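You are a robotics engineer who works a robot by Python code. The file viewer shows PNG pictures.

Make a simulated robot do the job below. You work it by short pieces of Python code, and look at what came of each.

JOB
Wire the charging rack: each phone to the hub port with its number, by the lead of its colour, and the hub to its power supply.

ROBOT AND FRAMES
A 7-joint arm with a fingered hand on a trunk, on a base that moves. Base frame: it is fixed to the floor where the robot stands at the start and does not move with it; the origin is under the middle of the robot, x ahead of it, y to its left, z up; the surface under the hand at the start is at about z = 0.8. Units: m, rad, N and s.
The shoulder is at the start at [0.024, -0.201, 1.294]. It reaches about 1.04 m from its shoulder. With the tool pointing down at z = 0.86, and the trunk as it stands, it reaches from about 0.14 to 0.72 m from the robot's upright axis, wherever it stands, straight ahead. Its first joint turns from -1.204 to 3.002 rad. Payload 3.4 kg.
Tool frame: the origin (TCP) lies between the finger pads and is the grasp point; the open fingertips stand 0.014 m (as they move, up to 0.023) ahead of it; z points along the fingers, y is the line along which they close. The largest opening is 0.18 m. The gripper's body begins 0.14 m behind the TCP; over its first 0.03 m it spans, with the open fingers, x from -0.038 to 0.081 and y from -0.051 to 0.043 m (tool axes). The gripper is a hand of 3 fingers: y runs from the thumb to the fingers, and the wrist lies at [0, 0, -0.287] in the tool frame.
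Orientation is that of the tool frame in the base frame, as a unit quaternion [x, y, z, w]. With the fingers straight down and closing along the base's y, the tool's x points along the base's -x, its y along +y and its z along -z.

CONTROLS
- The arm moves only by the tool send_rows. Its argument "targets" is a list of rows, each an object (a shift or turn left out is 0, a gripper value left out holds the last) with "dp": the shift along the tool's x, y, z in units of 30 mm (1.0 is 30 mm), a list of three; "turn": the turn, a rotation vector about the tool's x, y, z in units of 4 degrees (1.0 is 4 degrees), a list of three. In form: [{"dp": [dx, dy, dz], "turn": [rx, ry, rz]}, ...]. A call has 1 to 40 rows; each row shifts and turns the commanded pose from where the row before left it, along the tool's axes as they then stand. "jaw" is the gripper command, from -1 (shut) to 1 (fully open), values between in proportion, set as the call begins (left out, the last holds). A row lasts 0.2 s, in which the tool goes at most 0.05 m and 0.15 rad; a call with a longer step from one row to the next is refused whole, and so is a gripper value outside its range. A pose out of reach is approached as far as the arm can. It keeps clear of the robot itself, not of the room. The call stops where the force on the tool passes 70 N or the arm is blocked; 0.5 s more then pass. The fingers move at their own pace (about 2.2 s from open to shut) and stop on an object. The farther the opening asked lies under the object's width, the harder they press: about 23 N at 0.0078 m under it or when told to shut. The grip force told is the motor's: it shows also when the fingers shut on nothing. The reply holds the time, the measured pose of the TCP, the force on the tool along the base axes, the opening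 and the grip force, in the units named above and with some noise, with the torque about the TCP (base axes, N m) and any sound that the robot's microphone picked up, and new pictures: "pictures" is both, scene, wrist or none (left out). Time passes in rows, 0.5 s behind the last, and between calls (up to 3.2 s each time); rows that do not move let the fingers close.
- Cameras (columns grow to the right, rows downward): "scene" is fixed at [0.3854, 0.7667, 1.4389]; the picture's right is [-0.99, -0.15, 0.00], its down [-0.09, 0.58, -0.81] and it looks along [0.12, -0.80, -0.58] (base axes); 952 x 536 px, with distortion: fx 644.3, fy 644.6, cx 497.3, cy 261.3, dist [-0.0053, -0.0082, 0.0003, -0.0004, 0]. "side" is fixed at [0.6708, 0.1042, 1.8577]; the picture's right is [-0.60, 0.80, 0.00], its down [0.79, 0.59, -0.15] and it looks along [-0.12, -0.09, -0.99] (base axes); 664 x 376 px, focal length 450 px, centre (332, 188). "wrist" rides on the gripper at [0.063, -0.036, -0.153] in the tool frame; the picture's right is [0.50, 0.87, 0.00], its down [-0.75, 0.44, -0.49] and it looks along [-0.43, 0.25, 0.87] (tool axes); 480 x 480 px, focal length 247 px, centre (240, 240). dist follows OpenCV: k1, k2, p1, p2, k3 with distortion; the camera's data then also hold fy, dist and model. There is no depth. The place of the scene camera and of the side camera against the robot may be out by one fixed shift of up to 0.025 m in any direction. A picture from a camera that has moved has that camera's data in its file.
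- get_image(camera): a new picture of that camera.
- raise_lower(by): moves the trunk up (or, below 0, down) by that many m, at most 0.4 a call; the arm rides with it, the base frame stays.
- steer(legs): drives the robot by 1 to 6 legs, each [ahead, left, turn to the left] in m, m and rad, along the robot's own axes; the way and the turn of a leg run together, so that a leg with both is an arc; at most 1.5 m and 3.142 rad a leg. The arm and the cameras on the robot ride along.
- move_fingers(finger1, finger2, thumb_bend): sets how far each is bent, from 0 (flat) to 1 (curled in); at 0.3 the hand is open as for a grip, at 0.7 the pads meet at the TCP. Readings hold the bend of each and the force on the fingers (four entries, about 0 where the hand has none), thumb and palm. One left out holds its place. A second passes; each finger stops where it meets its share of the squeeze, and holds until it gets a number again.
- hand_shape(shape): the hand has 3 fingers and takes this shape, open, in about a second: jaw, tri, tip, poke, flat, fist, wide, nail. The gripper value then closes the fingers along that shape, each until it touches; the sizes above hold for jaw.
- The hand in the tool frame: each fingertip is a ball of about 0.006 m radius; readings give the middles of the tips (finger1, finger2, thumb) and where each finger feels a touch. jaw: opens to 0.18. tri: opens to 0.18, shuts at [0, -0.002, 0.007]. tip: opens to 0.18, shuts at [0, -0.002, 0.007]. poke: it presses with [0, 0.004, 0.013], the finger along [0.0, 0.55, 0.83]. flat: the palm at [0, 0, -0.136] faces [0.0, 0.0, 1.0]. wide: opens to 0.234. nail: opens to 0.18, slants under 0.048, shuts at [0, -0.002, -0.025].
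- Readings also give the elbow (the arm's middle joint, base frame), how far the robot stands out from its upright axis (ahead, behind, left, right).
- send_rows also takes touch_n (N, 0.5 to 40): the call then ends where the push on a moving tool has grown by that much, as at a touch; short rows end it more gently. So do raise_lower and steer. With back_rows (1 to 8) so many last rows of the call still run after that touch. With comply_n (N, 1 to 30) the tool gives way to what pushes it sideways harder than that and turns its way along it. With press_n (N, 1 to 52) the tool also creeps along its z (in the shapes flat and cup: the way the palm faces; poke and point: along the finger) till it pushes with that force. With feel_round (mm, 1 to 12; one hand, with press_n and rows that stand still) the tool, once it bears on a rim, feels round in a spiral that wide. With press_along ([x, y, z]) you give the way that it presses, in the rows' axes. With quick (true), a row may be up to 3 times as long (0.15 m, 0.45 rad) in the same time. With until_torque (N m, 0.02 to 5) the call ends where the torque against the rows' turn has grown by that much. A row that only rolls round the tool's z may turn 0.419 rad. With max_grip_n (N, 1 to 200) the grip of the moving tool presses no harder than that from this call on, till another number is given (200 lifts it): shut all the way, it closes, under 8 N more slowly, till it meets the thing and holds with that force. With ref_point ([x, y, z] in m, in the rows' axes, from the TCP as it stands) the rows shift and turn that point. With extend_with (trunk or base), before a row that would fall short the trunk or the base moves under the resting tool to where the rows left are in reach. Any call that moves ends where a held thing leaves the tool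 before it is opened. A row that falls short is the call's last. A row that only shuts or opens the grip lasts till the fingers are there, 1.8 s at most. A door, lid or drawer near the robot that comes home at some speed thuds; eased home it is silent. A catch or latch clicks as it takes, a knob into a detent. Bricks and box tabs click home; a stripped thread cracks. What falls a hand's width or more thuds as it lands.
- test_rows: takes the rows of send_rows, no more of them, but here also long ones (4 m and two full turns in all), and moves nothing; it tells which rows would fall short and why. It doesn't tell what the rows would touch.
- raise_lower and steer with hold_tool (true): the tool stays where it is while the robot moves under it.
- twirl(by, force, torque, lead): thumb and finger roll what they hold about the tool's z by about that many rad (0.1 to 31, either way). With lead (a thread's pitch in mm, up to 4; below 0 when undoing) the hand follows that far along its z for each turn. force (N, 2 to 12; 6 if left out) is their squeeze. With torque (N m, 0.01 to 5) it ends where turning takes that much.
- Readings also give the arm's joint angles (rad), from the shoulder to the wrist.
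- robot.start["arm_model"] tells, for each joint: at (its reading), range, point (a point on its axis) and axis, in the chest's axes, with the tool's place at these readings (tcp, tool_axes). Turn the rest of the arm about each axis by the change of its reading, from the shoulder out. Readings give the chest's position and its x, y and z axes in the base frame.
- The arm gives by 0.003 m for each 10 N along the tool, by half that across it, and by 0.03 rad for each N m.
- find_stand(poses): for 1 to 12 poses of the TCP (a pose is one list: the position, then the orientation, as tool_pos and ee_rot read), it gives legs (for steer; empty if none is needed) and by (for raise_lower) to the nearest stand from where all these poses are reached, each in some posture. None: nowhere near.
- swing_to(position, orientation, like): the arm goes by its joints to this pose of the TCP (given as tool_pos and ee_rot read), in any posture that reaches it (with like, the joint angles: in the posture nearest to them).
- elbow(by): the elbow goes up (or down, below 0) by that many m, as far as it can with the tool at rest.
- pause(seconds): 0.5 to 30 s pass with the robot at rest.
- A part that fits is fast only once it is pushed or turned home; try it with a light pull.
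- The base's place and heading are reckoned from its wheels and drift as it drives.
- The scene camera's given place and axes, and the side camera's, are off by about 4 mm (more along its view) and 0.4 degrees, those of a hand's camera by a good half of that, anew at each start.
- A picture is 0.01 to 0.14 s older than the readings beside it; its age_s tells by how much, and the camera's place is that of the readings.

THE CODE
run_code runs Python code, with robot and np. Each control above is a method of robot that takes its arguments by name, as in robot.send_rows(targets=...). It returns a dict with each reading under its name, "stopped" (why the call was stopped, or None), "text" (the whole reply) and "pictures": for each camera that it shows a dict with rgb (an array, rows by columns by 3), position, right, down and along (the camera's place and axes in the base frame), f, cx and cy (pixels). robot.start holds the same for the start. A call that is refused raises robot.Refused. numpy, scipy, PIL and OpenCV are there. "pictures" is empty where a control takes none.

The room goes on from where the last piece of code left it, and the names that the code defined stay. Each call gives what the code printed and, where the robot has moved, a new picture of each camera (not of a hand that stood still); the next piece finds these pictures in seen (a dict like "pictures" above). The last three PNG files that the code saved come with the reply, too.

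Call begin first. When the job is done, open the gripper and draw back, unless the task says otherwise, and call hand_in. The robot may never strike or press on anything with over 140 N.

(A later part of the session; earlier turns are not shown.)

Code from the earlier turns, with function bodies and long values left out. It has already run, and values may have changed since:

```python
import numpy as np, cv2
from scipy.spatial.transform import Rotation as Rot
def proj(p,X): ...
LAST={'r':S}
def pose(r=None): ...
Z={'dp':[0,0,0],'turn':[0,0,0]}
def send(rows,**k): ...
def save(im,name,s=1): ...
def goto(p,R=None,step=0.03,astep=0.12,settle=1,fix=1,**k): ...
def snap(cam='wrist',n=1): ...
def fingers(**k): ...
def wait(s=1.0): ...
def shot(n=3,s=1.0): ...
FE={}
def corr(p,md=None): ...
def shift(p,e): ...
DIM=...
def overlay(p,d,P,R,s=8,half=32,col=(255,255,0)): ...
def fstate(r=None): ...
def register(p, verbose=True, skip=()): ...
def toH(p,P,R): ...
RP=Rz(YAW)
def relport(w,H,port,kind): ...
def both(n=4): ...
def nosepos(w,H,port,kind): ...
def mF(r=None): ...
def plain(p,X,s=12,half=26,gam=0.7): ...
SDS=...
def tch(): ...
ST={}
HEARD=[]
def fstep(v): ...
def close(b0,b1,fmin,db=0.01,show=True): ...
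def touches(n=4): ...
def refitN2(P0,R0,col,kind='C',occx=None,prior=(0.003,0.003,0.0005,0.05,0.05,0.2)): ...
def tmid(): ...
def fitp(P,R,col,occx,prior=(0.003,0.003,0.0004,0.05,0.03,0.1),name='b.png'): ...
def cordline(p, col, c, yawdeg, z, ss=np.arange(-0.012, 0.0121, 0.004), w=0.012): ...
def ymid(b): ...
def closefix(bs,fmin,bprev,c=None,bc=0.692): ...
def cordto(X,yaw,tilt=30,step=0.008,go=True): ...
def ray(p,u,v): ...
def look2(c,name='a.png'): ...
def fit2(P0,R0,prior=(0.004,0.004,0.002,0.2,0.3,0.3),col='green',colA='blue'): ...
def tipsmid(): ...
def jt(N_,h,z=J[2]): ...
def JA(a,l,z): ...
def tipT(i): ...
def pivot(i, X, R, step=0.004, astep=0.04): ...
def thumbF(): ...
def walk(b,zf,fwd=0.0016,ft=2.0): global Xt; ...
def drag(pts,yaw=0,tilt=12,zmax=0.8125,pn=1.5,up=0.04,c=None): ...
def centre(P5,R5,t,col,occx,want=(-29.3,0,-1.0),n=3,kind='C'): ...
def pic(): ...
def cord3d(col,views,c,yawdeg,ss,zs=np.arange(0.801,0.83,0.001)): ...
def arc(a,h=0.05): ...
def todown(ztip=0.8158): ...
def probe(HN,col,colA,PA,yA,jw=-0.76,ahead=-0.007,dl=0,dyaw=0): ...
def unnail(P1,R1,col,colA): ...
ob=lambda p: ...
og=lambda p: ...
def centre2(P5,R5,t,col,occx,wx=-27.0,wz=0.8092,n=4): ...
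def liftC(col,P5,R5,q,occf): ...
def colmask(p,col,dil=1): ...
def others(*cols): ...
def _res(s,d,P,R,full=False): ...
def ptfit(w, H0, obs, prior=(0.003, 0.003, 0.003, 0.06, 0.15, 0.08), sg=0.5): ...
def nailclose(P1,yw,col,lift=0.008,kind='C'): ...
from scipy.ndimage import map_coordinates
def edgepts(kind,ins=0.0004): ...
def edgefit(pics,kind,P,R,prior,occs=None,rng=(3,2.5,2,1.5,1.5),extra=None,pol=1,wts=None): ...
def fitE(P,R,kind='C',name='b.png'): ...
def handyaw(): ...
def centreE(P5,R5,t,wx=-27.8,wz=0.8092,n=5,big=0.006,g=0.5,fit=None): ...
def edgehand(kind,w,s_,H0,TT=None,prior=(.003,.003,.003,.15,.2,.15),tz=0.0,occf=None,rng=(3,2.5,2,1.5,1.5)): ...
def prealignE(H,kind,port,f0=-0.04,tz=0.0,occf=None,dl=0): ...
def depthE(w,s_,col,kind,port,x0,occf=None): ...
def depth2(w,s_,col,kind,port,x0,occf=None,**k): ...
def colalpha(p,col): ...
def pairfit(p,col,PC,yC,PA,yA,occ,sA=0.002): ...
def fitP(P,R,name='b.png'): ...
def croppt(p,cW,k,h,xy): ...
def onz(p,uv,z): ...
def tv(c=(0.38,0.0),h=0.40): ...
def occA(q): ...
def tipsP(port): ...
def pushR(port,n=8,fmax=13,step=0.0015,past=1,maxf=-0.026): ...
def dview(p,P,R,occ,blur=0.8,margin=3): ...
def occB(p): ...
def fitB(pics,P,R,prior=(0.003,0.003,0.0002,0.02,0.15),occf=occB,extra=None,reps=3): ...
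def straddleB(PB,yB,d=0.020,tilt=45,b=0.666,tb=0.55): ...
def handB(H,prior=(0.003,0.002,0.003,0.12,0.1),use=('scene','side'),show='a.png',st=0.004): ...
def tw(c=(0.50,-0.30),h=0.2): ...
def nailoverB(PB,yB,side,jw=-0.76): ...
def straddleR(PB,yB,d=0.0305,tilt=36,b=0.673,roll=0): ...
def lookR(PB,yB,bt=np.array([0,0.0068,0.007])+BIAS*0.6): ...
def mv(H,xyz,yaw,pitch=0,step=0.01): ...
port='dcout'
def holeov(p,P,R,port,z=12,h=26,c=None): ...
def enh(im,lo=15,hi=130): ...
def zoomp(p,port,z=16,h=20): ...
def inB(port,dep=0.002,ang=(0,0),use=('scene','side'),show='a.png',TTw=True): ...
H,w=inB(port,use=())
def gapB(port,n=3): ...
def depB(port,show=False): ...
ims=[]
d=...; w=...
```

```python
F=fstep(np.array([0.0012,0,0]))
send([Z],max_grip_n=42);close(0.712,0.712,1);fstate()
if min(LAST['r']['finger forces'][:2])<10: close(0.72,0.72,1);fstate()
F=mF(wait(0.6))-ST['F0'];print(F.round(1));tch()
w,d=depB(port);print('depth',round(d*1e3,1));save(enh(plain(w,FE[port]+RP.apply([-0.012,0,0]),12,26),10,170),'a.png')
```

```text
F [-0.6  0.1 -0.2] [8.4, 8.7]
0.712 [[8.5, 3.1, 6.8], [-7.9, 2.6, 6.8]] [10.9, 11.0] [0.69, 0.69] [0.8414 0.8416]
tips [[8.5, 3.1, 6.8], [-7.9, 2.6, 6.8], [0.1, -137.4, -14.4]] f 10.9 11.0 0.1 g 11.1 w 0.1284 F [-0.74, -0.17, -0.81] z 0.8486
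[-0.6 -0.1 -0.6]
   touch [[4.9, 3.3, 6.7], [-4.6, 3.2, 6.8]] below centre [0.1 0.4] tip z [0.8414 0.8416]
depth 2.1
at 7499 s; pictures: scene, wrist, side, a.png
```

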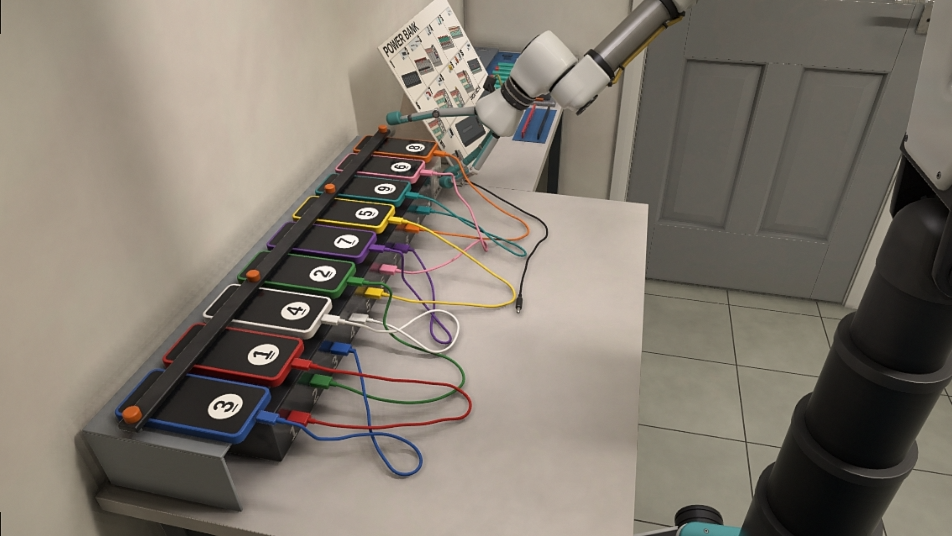

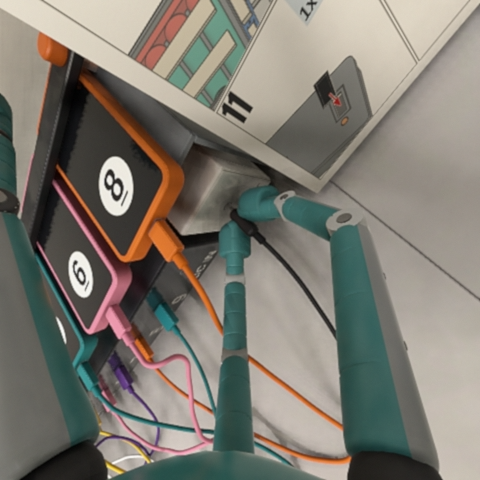

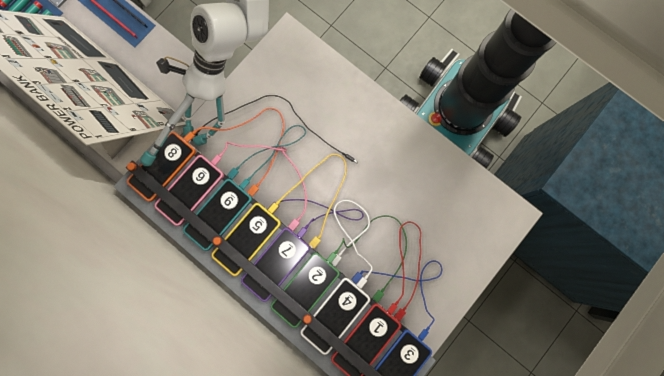

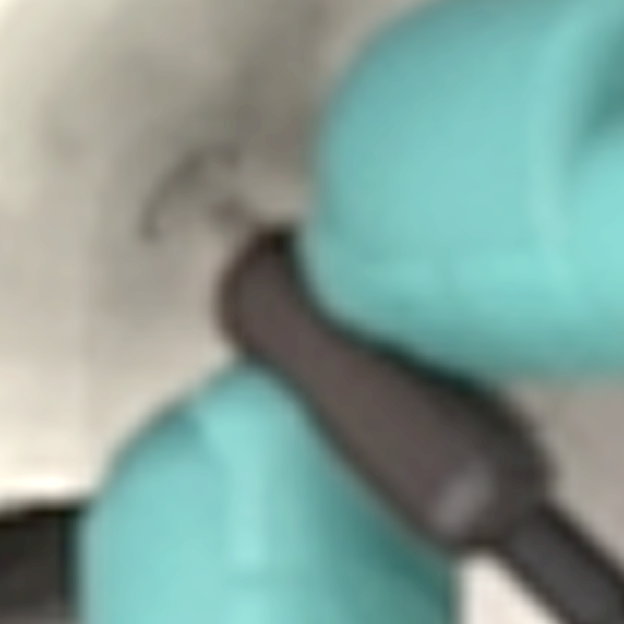

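```python
def tmidP(port,n=2):
    w=register(corr(shot(2,0.5)),False);Pt,Rt=w['tool'];TT=touches(n);return RP.inv().apply(Pt+Rt.apply(TT.mean(0))-FE[port]),w
for i in range(3):
    t,w=tmidP(port);print('touch mid',(t*1e3).round(1))
    e=np.array([0,-0.0010,0.0002])-t;e[0]=0
    if np.abs(e).max()<0.0007: break
    F=fstep(e*0.7+[0.0002,0,0])
H,w=inB(port,use=());fstate()
```

```text
touch mid [-15.4  -2.3   2.1]
  F [-1.7 -0.3  0.6] [11.1, 11.2]
touch mid [-15.1  -2.1   1.4]
  F [-1.8 -1.   1.3] [11.5, 10.7]
touch mid [-15.1  -1.7  -0.3]
reg ['Lpink', 'Lorange'] shift mm [0.6 0.1 0.6] res px 0.02
B [ 0.6593 -0.316   0.8402] yaw,pitch [2.8 6.6] +- [0.54 0.41 0.66] [2.8 1.5] rms 7.7
nose to dcout (f,l,u) mm [0.79 0.02 0.13] roll,pitch,yaw [0.  6.6 6. ]
touch [[-6.4, -4.7, -2.3], [-6.2, 5.2, -2.4]] touch/port [[-14.7, -6.3, -0.4], [-15.5, 3.5, -0.5]]
tips [[8.2, 3.2, 7.5], [-7.9, 2.6, 6.8], [0.1, -137.4, -14.4]] f 11.6 10.6 0.0 g 11.1 w 0.1285 F [-1.56, -0.78, 1.3] z 0.8458
at 7509 s; pictures: scene, wrist, side, a.png
```

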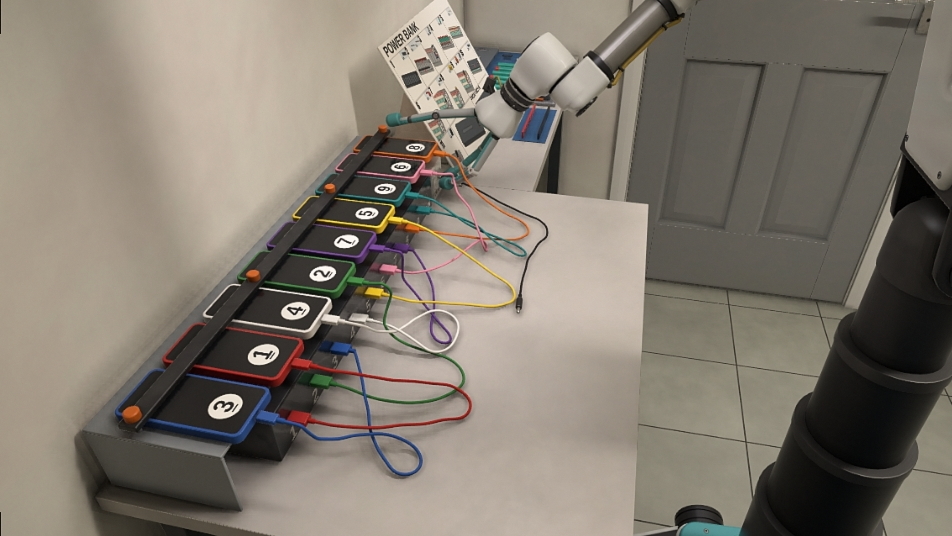

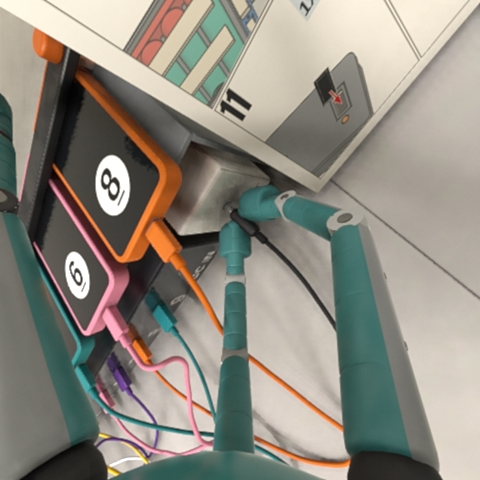

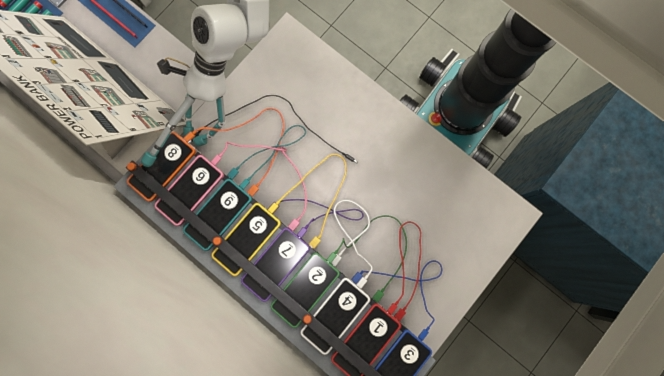

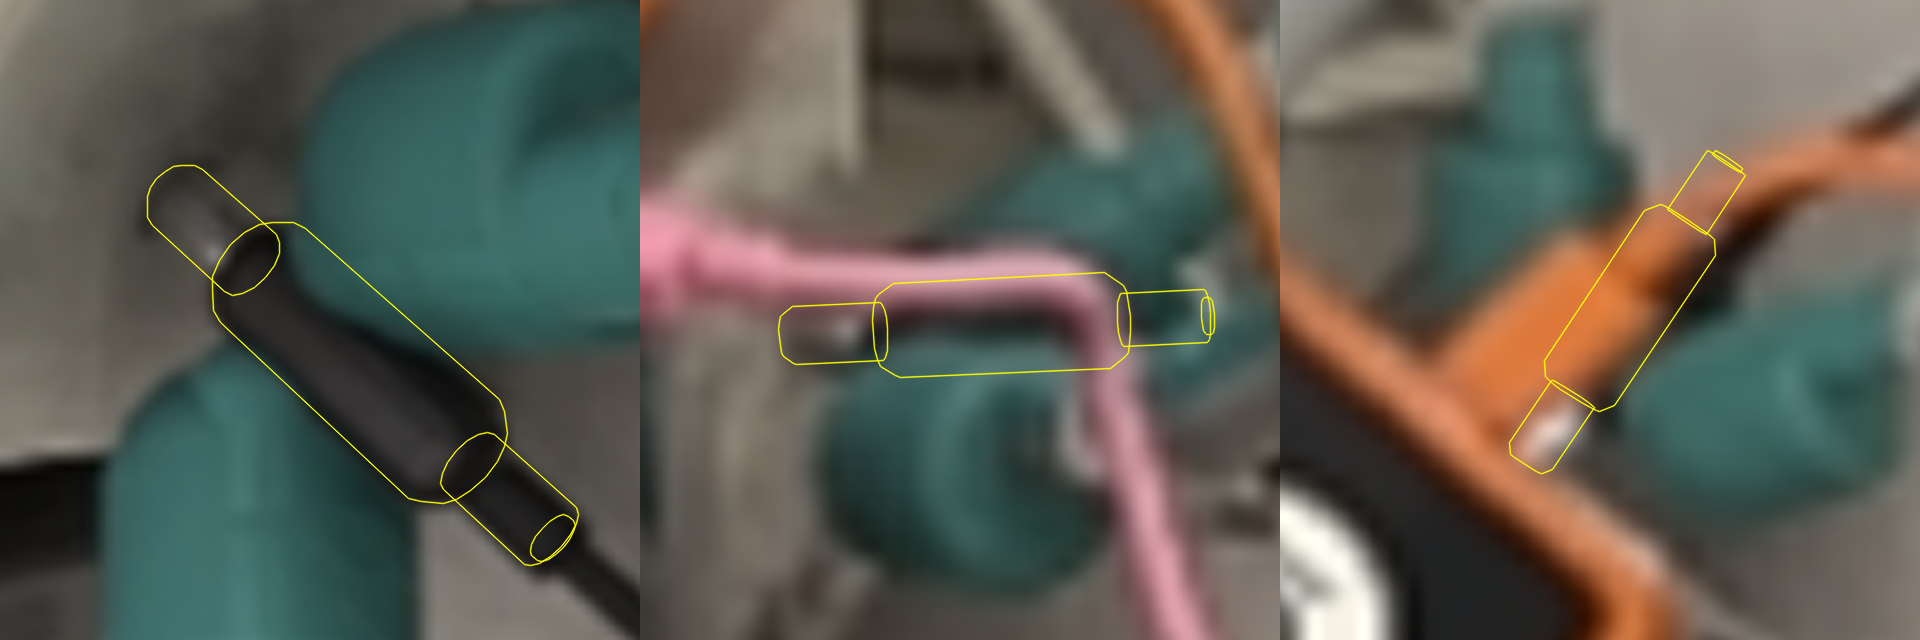

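```python
def pushB(port,n,fmax,step=0.0013,dmax=0.0065):
    F=mF(wait(0.5))-ST['F0'];ims=[]
    for i in range(n):
        F=RP.inv().apply(F)
        F=fstep(np.array([step,np.clip(0.0004*F[1],-0.0006,0.0006),np.clip(0.0004*F[2],-0.0006,0.0006)]));w,d=depB(port)
        Pt,Rt=w['tool'];t=RP.inv().apply(Pt+Rt.apply(np.array(LAST['r']['fingertips'])[:2].mean(0))-FE[port]);print('    depth',round(d*1e3,1),'tips',(t*1e3).round(1))
        ims.append(enh(plain(w,FE[port]+RP.apply([-0.012,0,0]),12,26),10,170))
        if F[0]<-fmax or d>dmax or t[0]>-0.0105 or min(LAST['r']['finger forces'][:2])<5: break
    save(np.hstack(ims[-3:]),'a.png');print(HEARD[ST['n0']:]);return F
F=pushB(port,8,9.0)
```

```text
F [-3.  -0.8  1. ] [11.7, 11.0]
    depth 1.3 tips [-14.4  -2.7  -1.5]
  F [-4.4 -0.3  0.6] [11.4, 11.4]
    depth 1.3 tips [-14.2  -1.7  -0.3]
  F [-6.4  0.1  1.6] [11.4, 11.7]
    depth 1.1 tips [-12.9  -2.4  -0.8]
  F [-6.8  0.6  1. ] [11.3, 11.7]
    depth 1.1 tips [-14.8  -1.3  -1.8]
  F [-7.6  0.   1.2] [11.6, 11.5]
    depth 1.3 tips [-13.8  -1.8  -0.5]
  F [-9.   0.9  2.1] [11.1, 12.3]
    depth 1.3 tips [-12.9  -3.   -2.4]
[]
at 7520 s; pictures: scene, wrist, side, a.png
```

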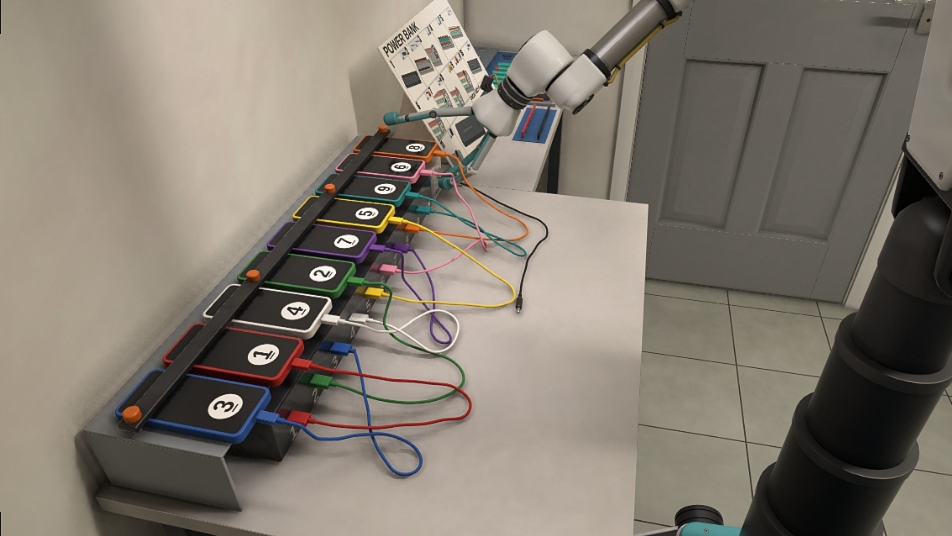

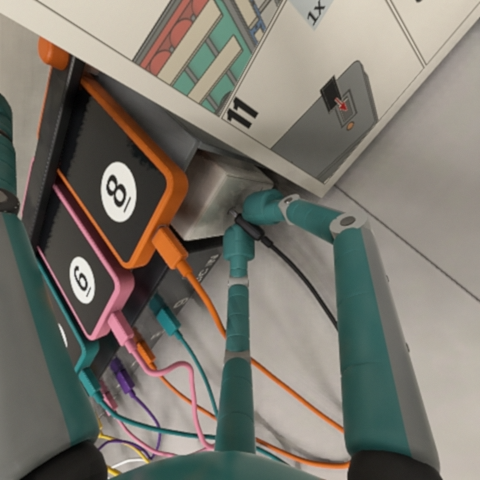

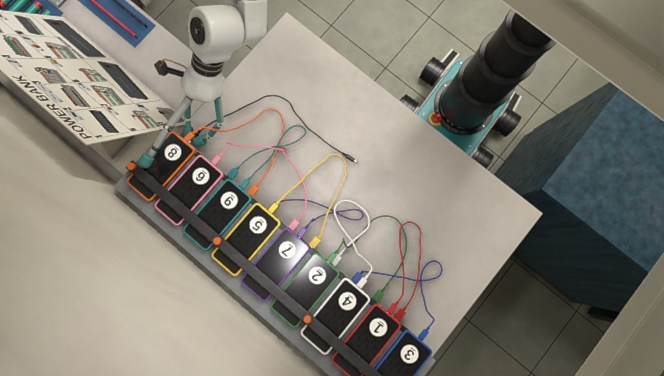

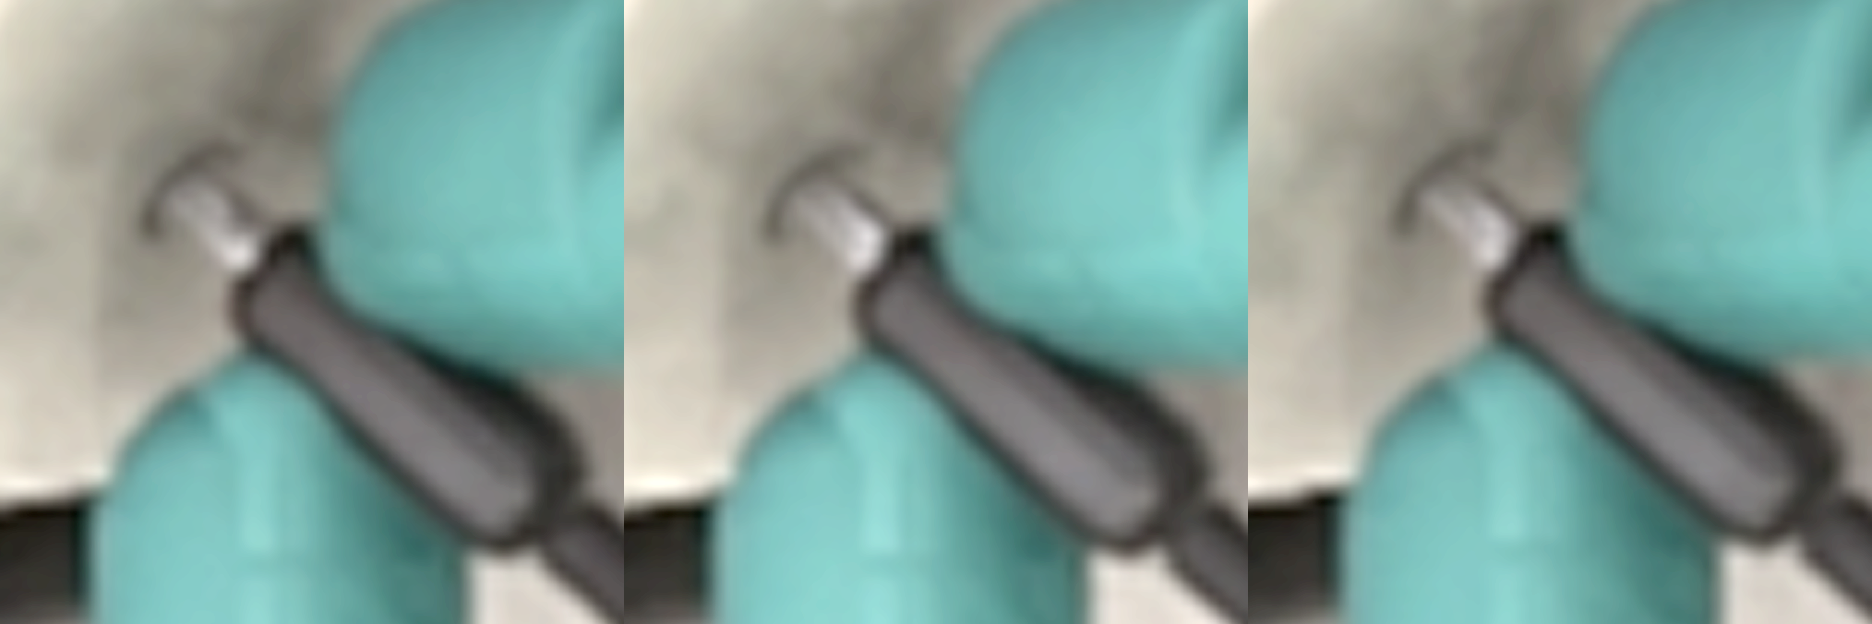

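```python
def wig(port,moves,Fx=8.0,dstop=0.0045):
    F=mF(wait(0.5))-ST['F0'];ims=[]
    for dl,du in moves:
        F=fstep(np.array([np.clip(0.0006*(Fx+F[0]),-0.0008,0.0012),dl*1e-3,du*1e-3]));w,d=depB(port)
        Pt,Rt=w['tool'];t=RP.inv().apply(Pt+Rt.apply(touches(1).mean(0))-FE[port]);print('    depth',round(d*1e3,1),'touch',(t*1e3).round(1))
        ims.append(enh(plain(w,FE[port]+RP.apply([-0.012,0,0]),9,26),10,170))
        if d>dstop or t[0]>-0.0105 or min(LAST['r']['finger forces'][:2])<5: break
    save(np.hstack(ims[-4:]),'a.png');print(HEARD[ST['n0']:]);return F
F=wig(port,[(0.3,0.9),(0.3,0.9),(0,0.9),(0,0.9)])
```

```text
F [-7.8 -0.5  0.5] [11.6, 11.2]
    depth 1.5 touch [-13.2  -2.5  -1.7]
  F [-7.  -0.7  0.8] [11.4, 11.1]
    depth 1.7 touch [-12.9  -2.4  -1.7]
  F [-7.6 -0.1  0.3] [11.1, 11.5]
    depth 1.9 touch [-12.5  -2.2   0.8]
  F [-7.4  0.3  0.4] [11.3, 11.6]
    depth 2.5 touch [-13.6  -3.4   1.4]
[]
at 7530 s; pictures: scene, wrist, side, a.png
```

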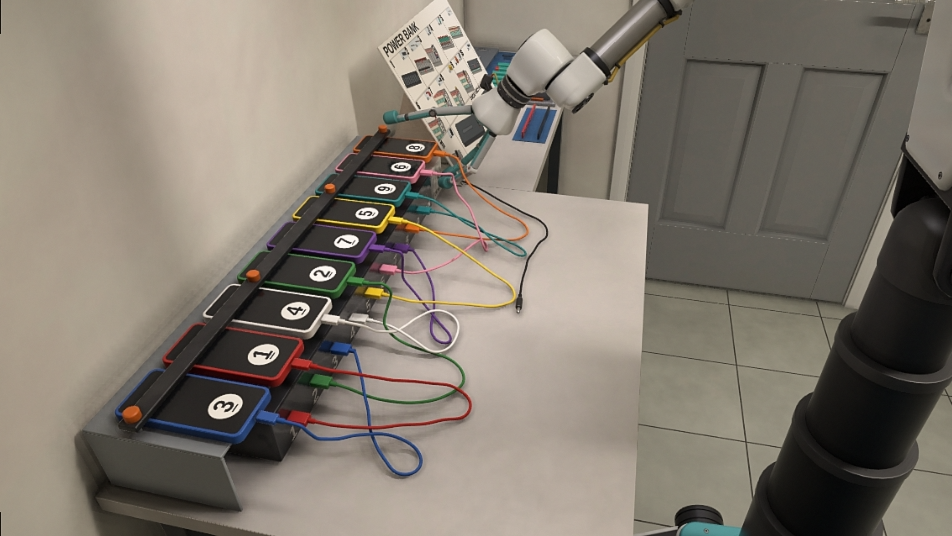

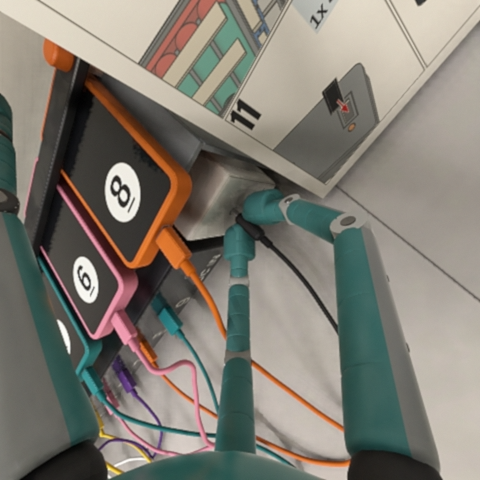

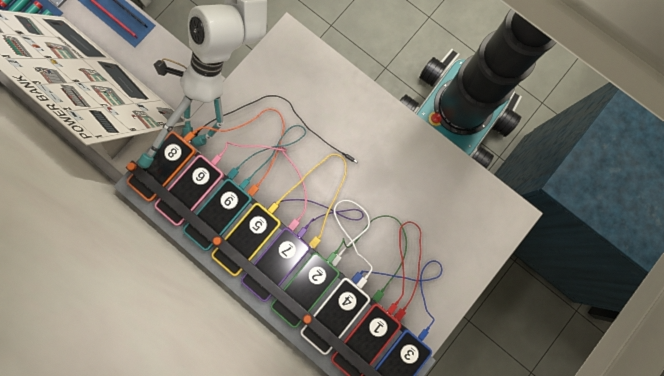

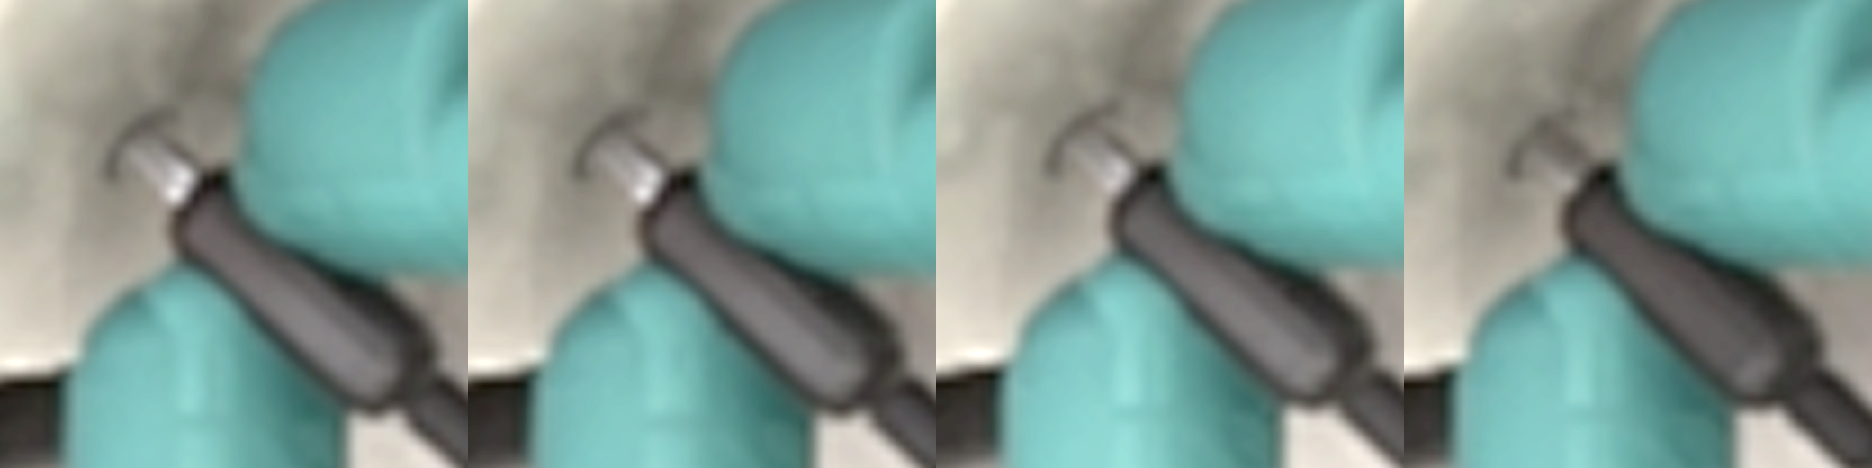

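```python
F=wig(port,[(0.9,-0.3),(0.9,0),(0.9,0),(0.9,0)],Fx=8.5)
```

```text
F [-7.6 -0.1  0.1] [11.6, 11.4]
    depth 2.1 touch [-13.5  -3.5   1.1]
  F [-7.5 -1.1  0.1] [11.8, 10.6]
    depth 2.5 touch [-12.5  -2.2   0.5]
  F [-8.6 -1.1  0.1] [12.2, 10.4]
    depth 2.7 touch [-12.2  -1.2   1.9]
  F [-8.  -2.1  0.4] [12.3, 10.1]
    depth 2.7 touch [-12.1  -1.5   1.3]
[]
at 7539 s; pictures: scene, wrist, side, a.png
```

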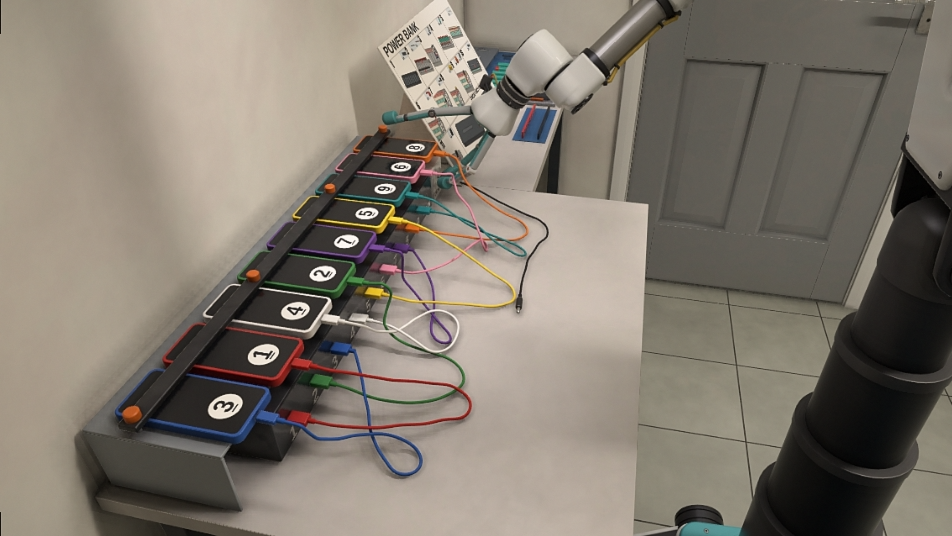

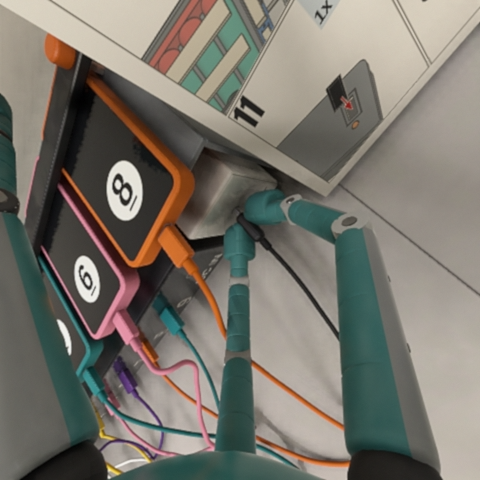

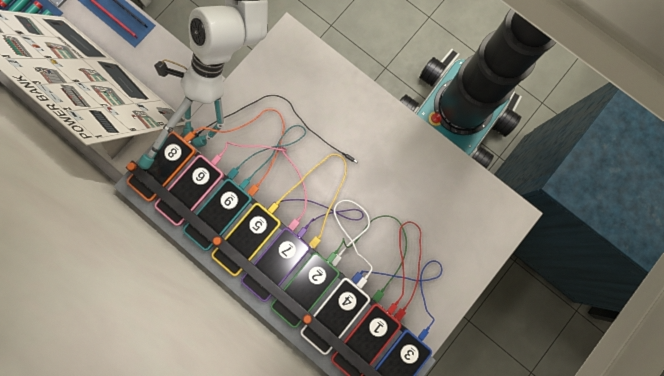

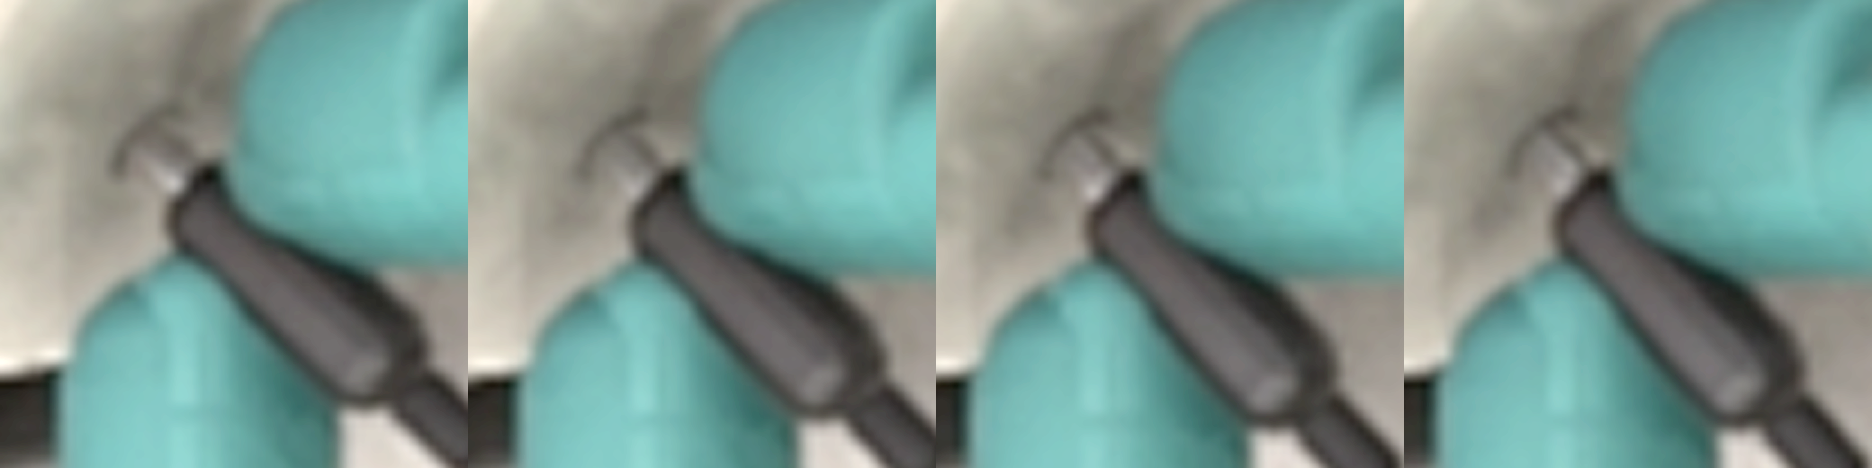

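```python
F=fstep(np.array([-0.001,-0.0015,-0.0012]))
send([Z],max_grip_n=56);close(0.722,0.722,1);fstate();print((mF(wait(0.5))-ST['F0']).round(1))
if min(LAST['r']['finger forces'][:2])<12.5: close(0.731,0.731,1);fstate();print((mF(wait(0.5))-ST['F0']).round(1))
w,d=depB(port);Pt,Rt=w['tool'];t=RP.inv().apply(Pt+Rt.apply(touches(2).mean(0))-FE[port]);print('    depth',round(d*1e3,1),'touch',(t*1e3).round(1))
save(enh(plain(w,FE[port]+RP.apply([-0.012,0,0]),12,26),10,170),'a.png')
```

```text
F [-6.9 -1.2  0.6] [11.9, 10.4]
0.722 [[9.4, 6.6, 7.3], [-7.4, 4.5, 7.3]] [11.9, 12.2] [0.68, 0.69] [0.8416 0.8427]
tips [[9.4, 6.6, 7.3], [-7.4, 4.5, 7.3], [0.1, -137.4, -14.4]] f 11.9 12.2 0.1 g 12.1 w 0.1319 F [-2.77, -0.18, -0.07] z 0.8513
[-1.3  0.5  1.3]
0.731 [[9.0, 2.0, 6.7], [-8.9, 1.0, 5.8]] [7.8, 7.9] [0.69, 0.7] [0.8429 0.844 ]
tips [[9.0, 2.0, 6.7], [-8.9, 1.0, 5.8], [0.1, -137.4, -14.4]] f 7.8 7.9 0.0 g 7.9 w 0.1278 F [-2.99, 0.53, -0.95] z 0.8493
[-3.9 -0.3 -1.4]
    depth 3.9 touch [-8.  -0.8  4.5]
at 7545 s; pictures: scene, wrist, side, a.png
```

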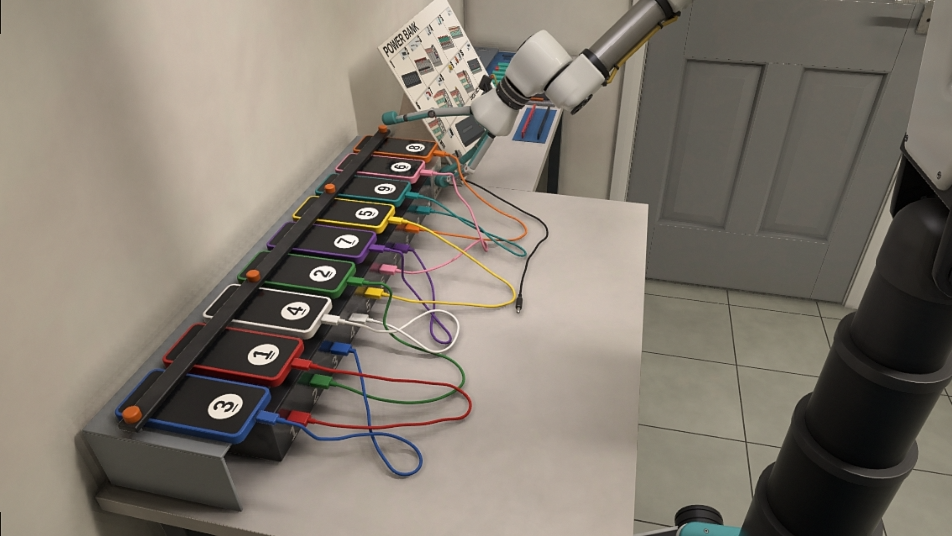

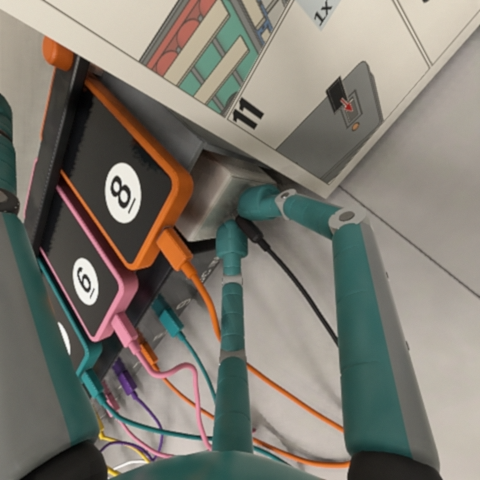

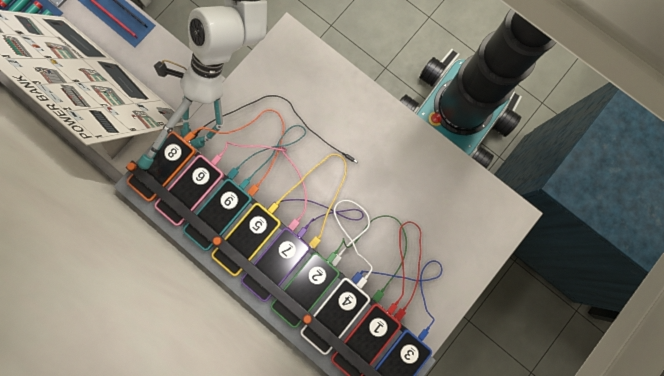

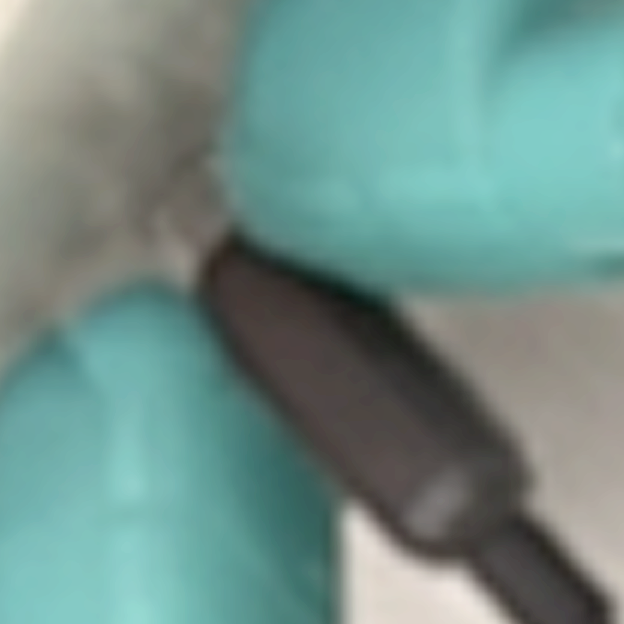

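```python
F=fstep(np.array([-0.0008,0,-0.0018]));fstate()
ims=[]
def pv(z=9,h=26):
    w,d=depB(port);print('depth',round(d*1e3,1));return enh(plain(w,FE[port]+RP.apply([-0.014,0,0]),z,h),10,170)
ims.append(pv())
for b in [0.695,0.682,0.668]:
    fingers(finger1=b,finger2=b);fstate();ims.append(pv())
save(np.hstack(ims),'a.png')
```

```text
F [-3.8 -0.6  0.1] [8.5, 7.6]
tips [[9.0, 2.0, 6.7], [-7.8, -0.2, 6.1], [0.1, -137.4, -14.4]] f 8.5 7.6 0.0 g 8.3 w 0.1269 F [-3.79, -0.26, -0.18] z 0.8476
depth 4.1
tips [[10.8, 2.3, 6.1], [-10.1, 0.0, 5.2], [0.1, -137.4, -14.4]] f 4.3 0.4 0.0 g 2.5 w 0.1276 F [-1.97, -1.31, -0.19] z 0.8479
depth 2.3
tips [[9.7, 5.7, 7.5], [-10.4, 8.6, 8.2], [0.1, -137.4, -14.4]] f 3.2 1.8 0.0 g 2.6 w 0.1299 F [-0.06, -0.62, 1.04] z 0.8478
depth 1.9
tips [[14.2, 7.1, 6.3], [-14.0, 6.6, 6.8], [0.1, -137.4, -14.4]] f 0.0 0.0 0.0 g 0.0 w 0.1334 F [-0.34, -0.71, 0.21] z 0.849
depth 1.9
at 7553 s; pictures: scene, wrist, side, a.png
```

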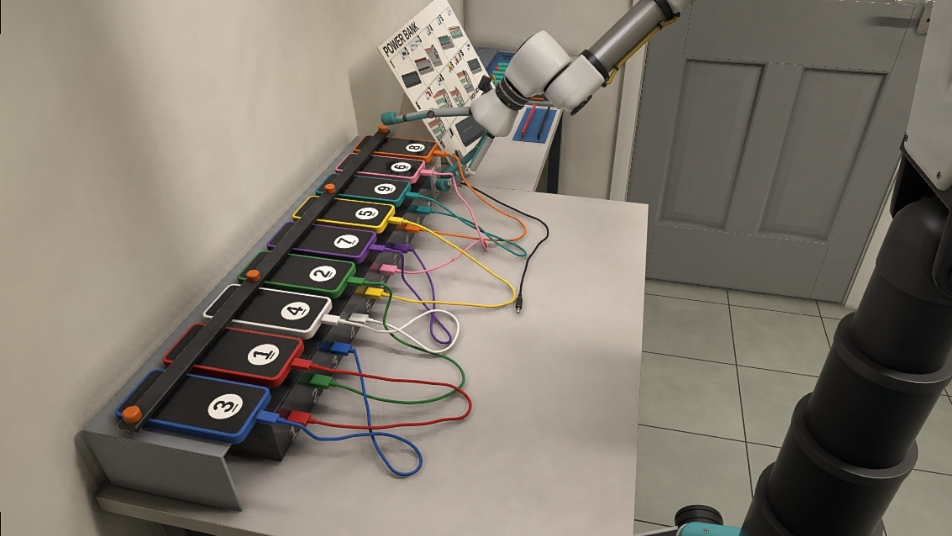

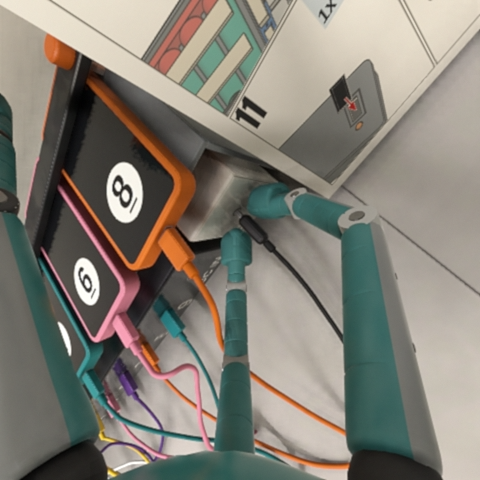

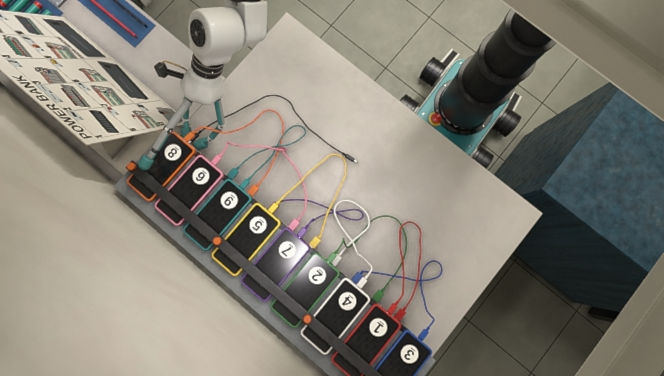

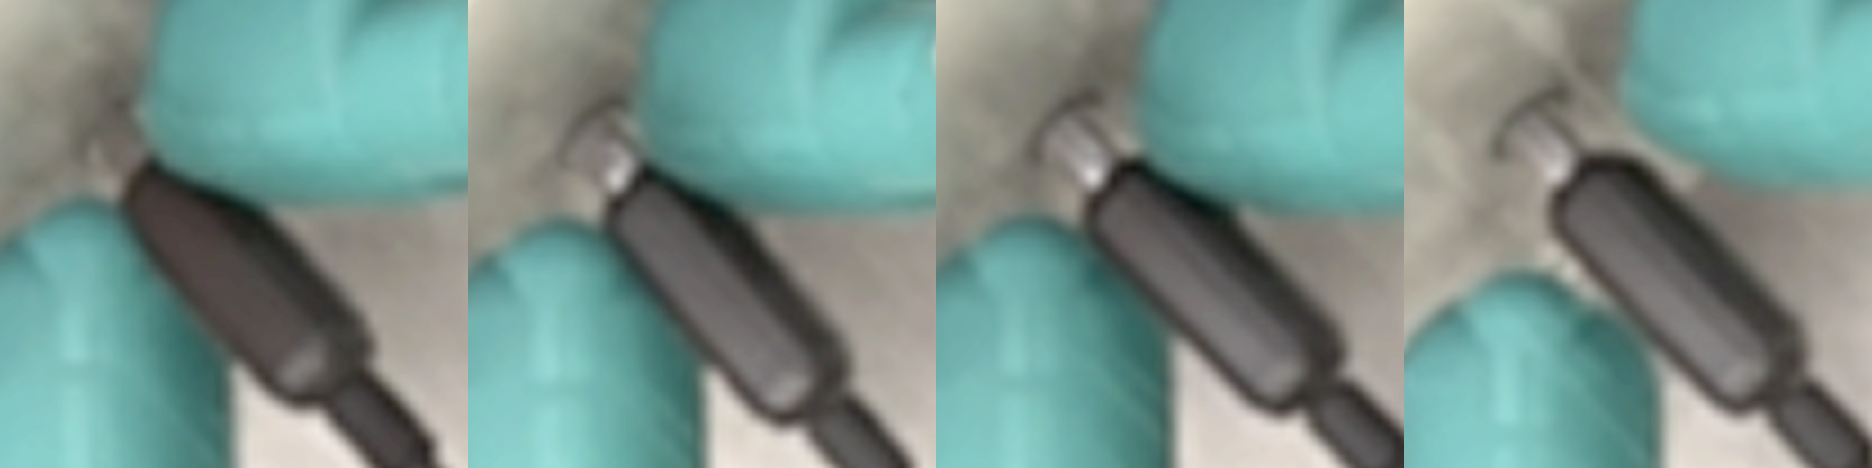

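```python
fingers(finger1=0.664,finger2=0.664)
t,w=tipsP(port)
e=np.array([-0.041,-0.001,-0.0005])-t.mean(0);print(e)
P,R=pose();r=goto(P+RP.apply(e),R,fix=0,step=0.003,touch_n=1.5);print(r['stopped'] if isinstance(r,dict) else r)
t,w=tipsP(port)
def inB2(port,dep=0.0025,ang=(0,0),use=('scene','side'),show='a.png'):
    w,s_=both();sd=shift(snap('side',6),SDS);R=RP*Rot.from_euler('ZY',ang,degrees=True);P=FE[port]+RP.apply([dep,0,0])-R.apply([0.0095,0,0])
    def extra(P,R):
        o=RP.inv().apply(P+R.apply([0.0085,0,0])-FE[port]);return np.r_[15*o[1]/0.0002,15*o[2]/0.0002]
    P,R=fitB([w]+[{'scene':s_,'side':sd}[k] for k in use],P,R,prior=(0.002,0.002,0.002,0.15,0.15),extra=extra,reps=4)
    H=toH(w,P,R);relport(w,H,port,'B');print('rear',(RP.inv().apply(P+R.apply([-0.0235,0,0])-FE[port])*1e3).round(1))
    save(np.hstack([overlay(w,DIM['B'],P,R,10,32),overlay(s_,DIM['B'],P,R,20,16),overlay(sd,DIM['B'],P,R,20,16)]),show);return P,R
Pi,Ri=inB2(port,use=('scene',))
```

```text
tips [[-9.0, -15.4, 0.7], [-10.1, 12.4, -0.3]]
[-0.0315  0.0005 -0.0007]
None
tips [[-41.0, -12.7, -2.4], [-41.7, 14.0, -1.7]]
reg ['dcout', 'Lpink', 'Lorange'] shift mm [0.9 0.6 0.1] res px 0.22
B [ 0.6619 -0.3144  0.8385] yaw,pitch [-6.5 -3.9] +- [0.11 0.07 0.11] [0.5 0.4] rms 3.0
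nose to dcout (f,l,u) mm [3.34 0.23 0.12] roll,pitch,yaw [-0.  -3.9 -3.3]
rear [-29.5   2.1  -2.1]
at 7559 s; pictures: scene, wrist, side, a.png
```

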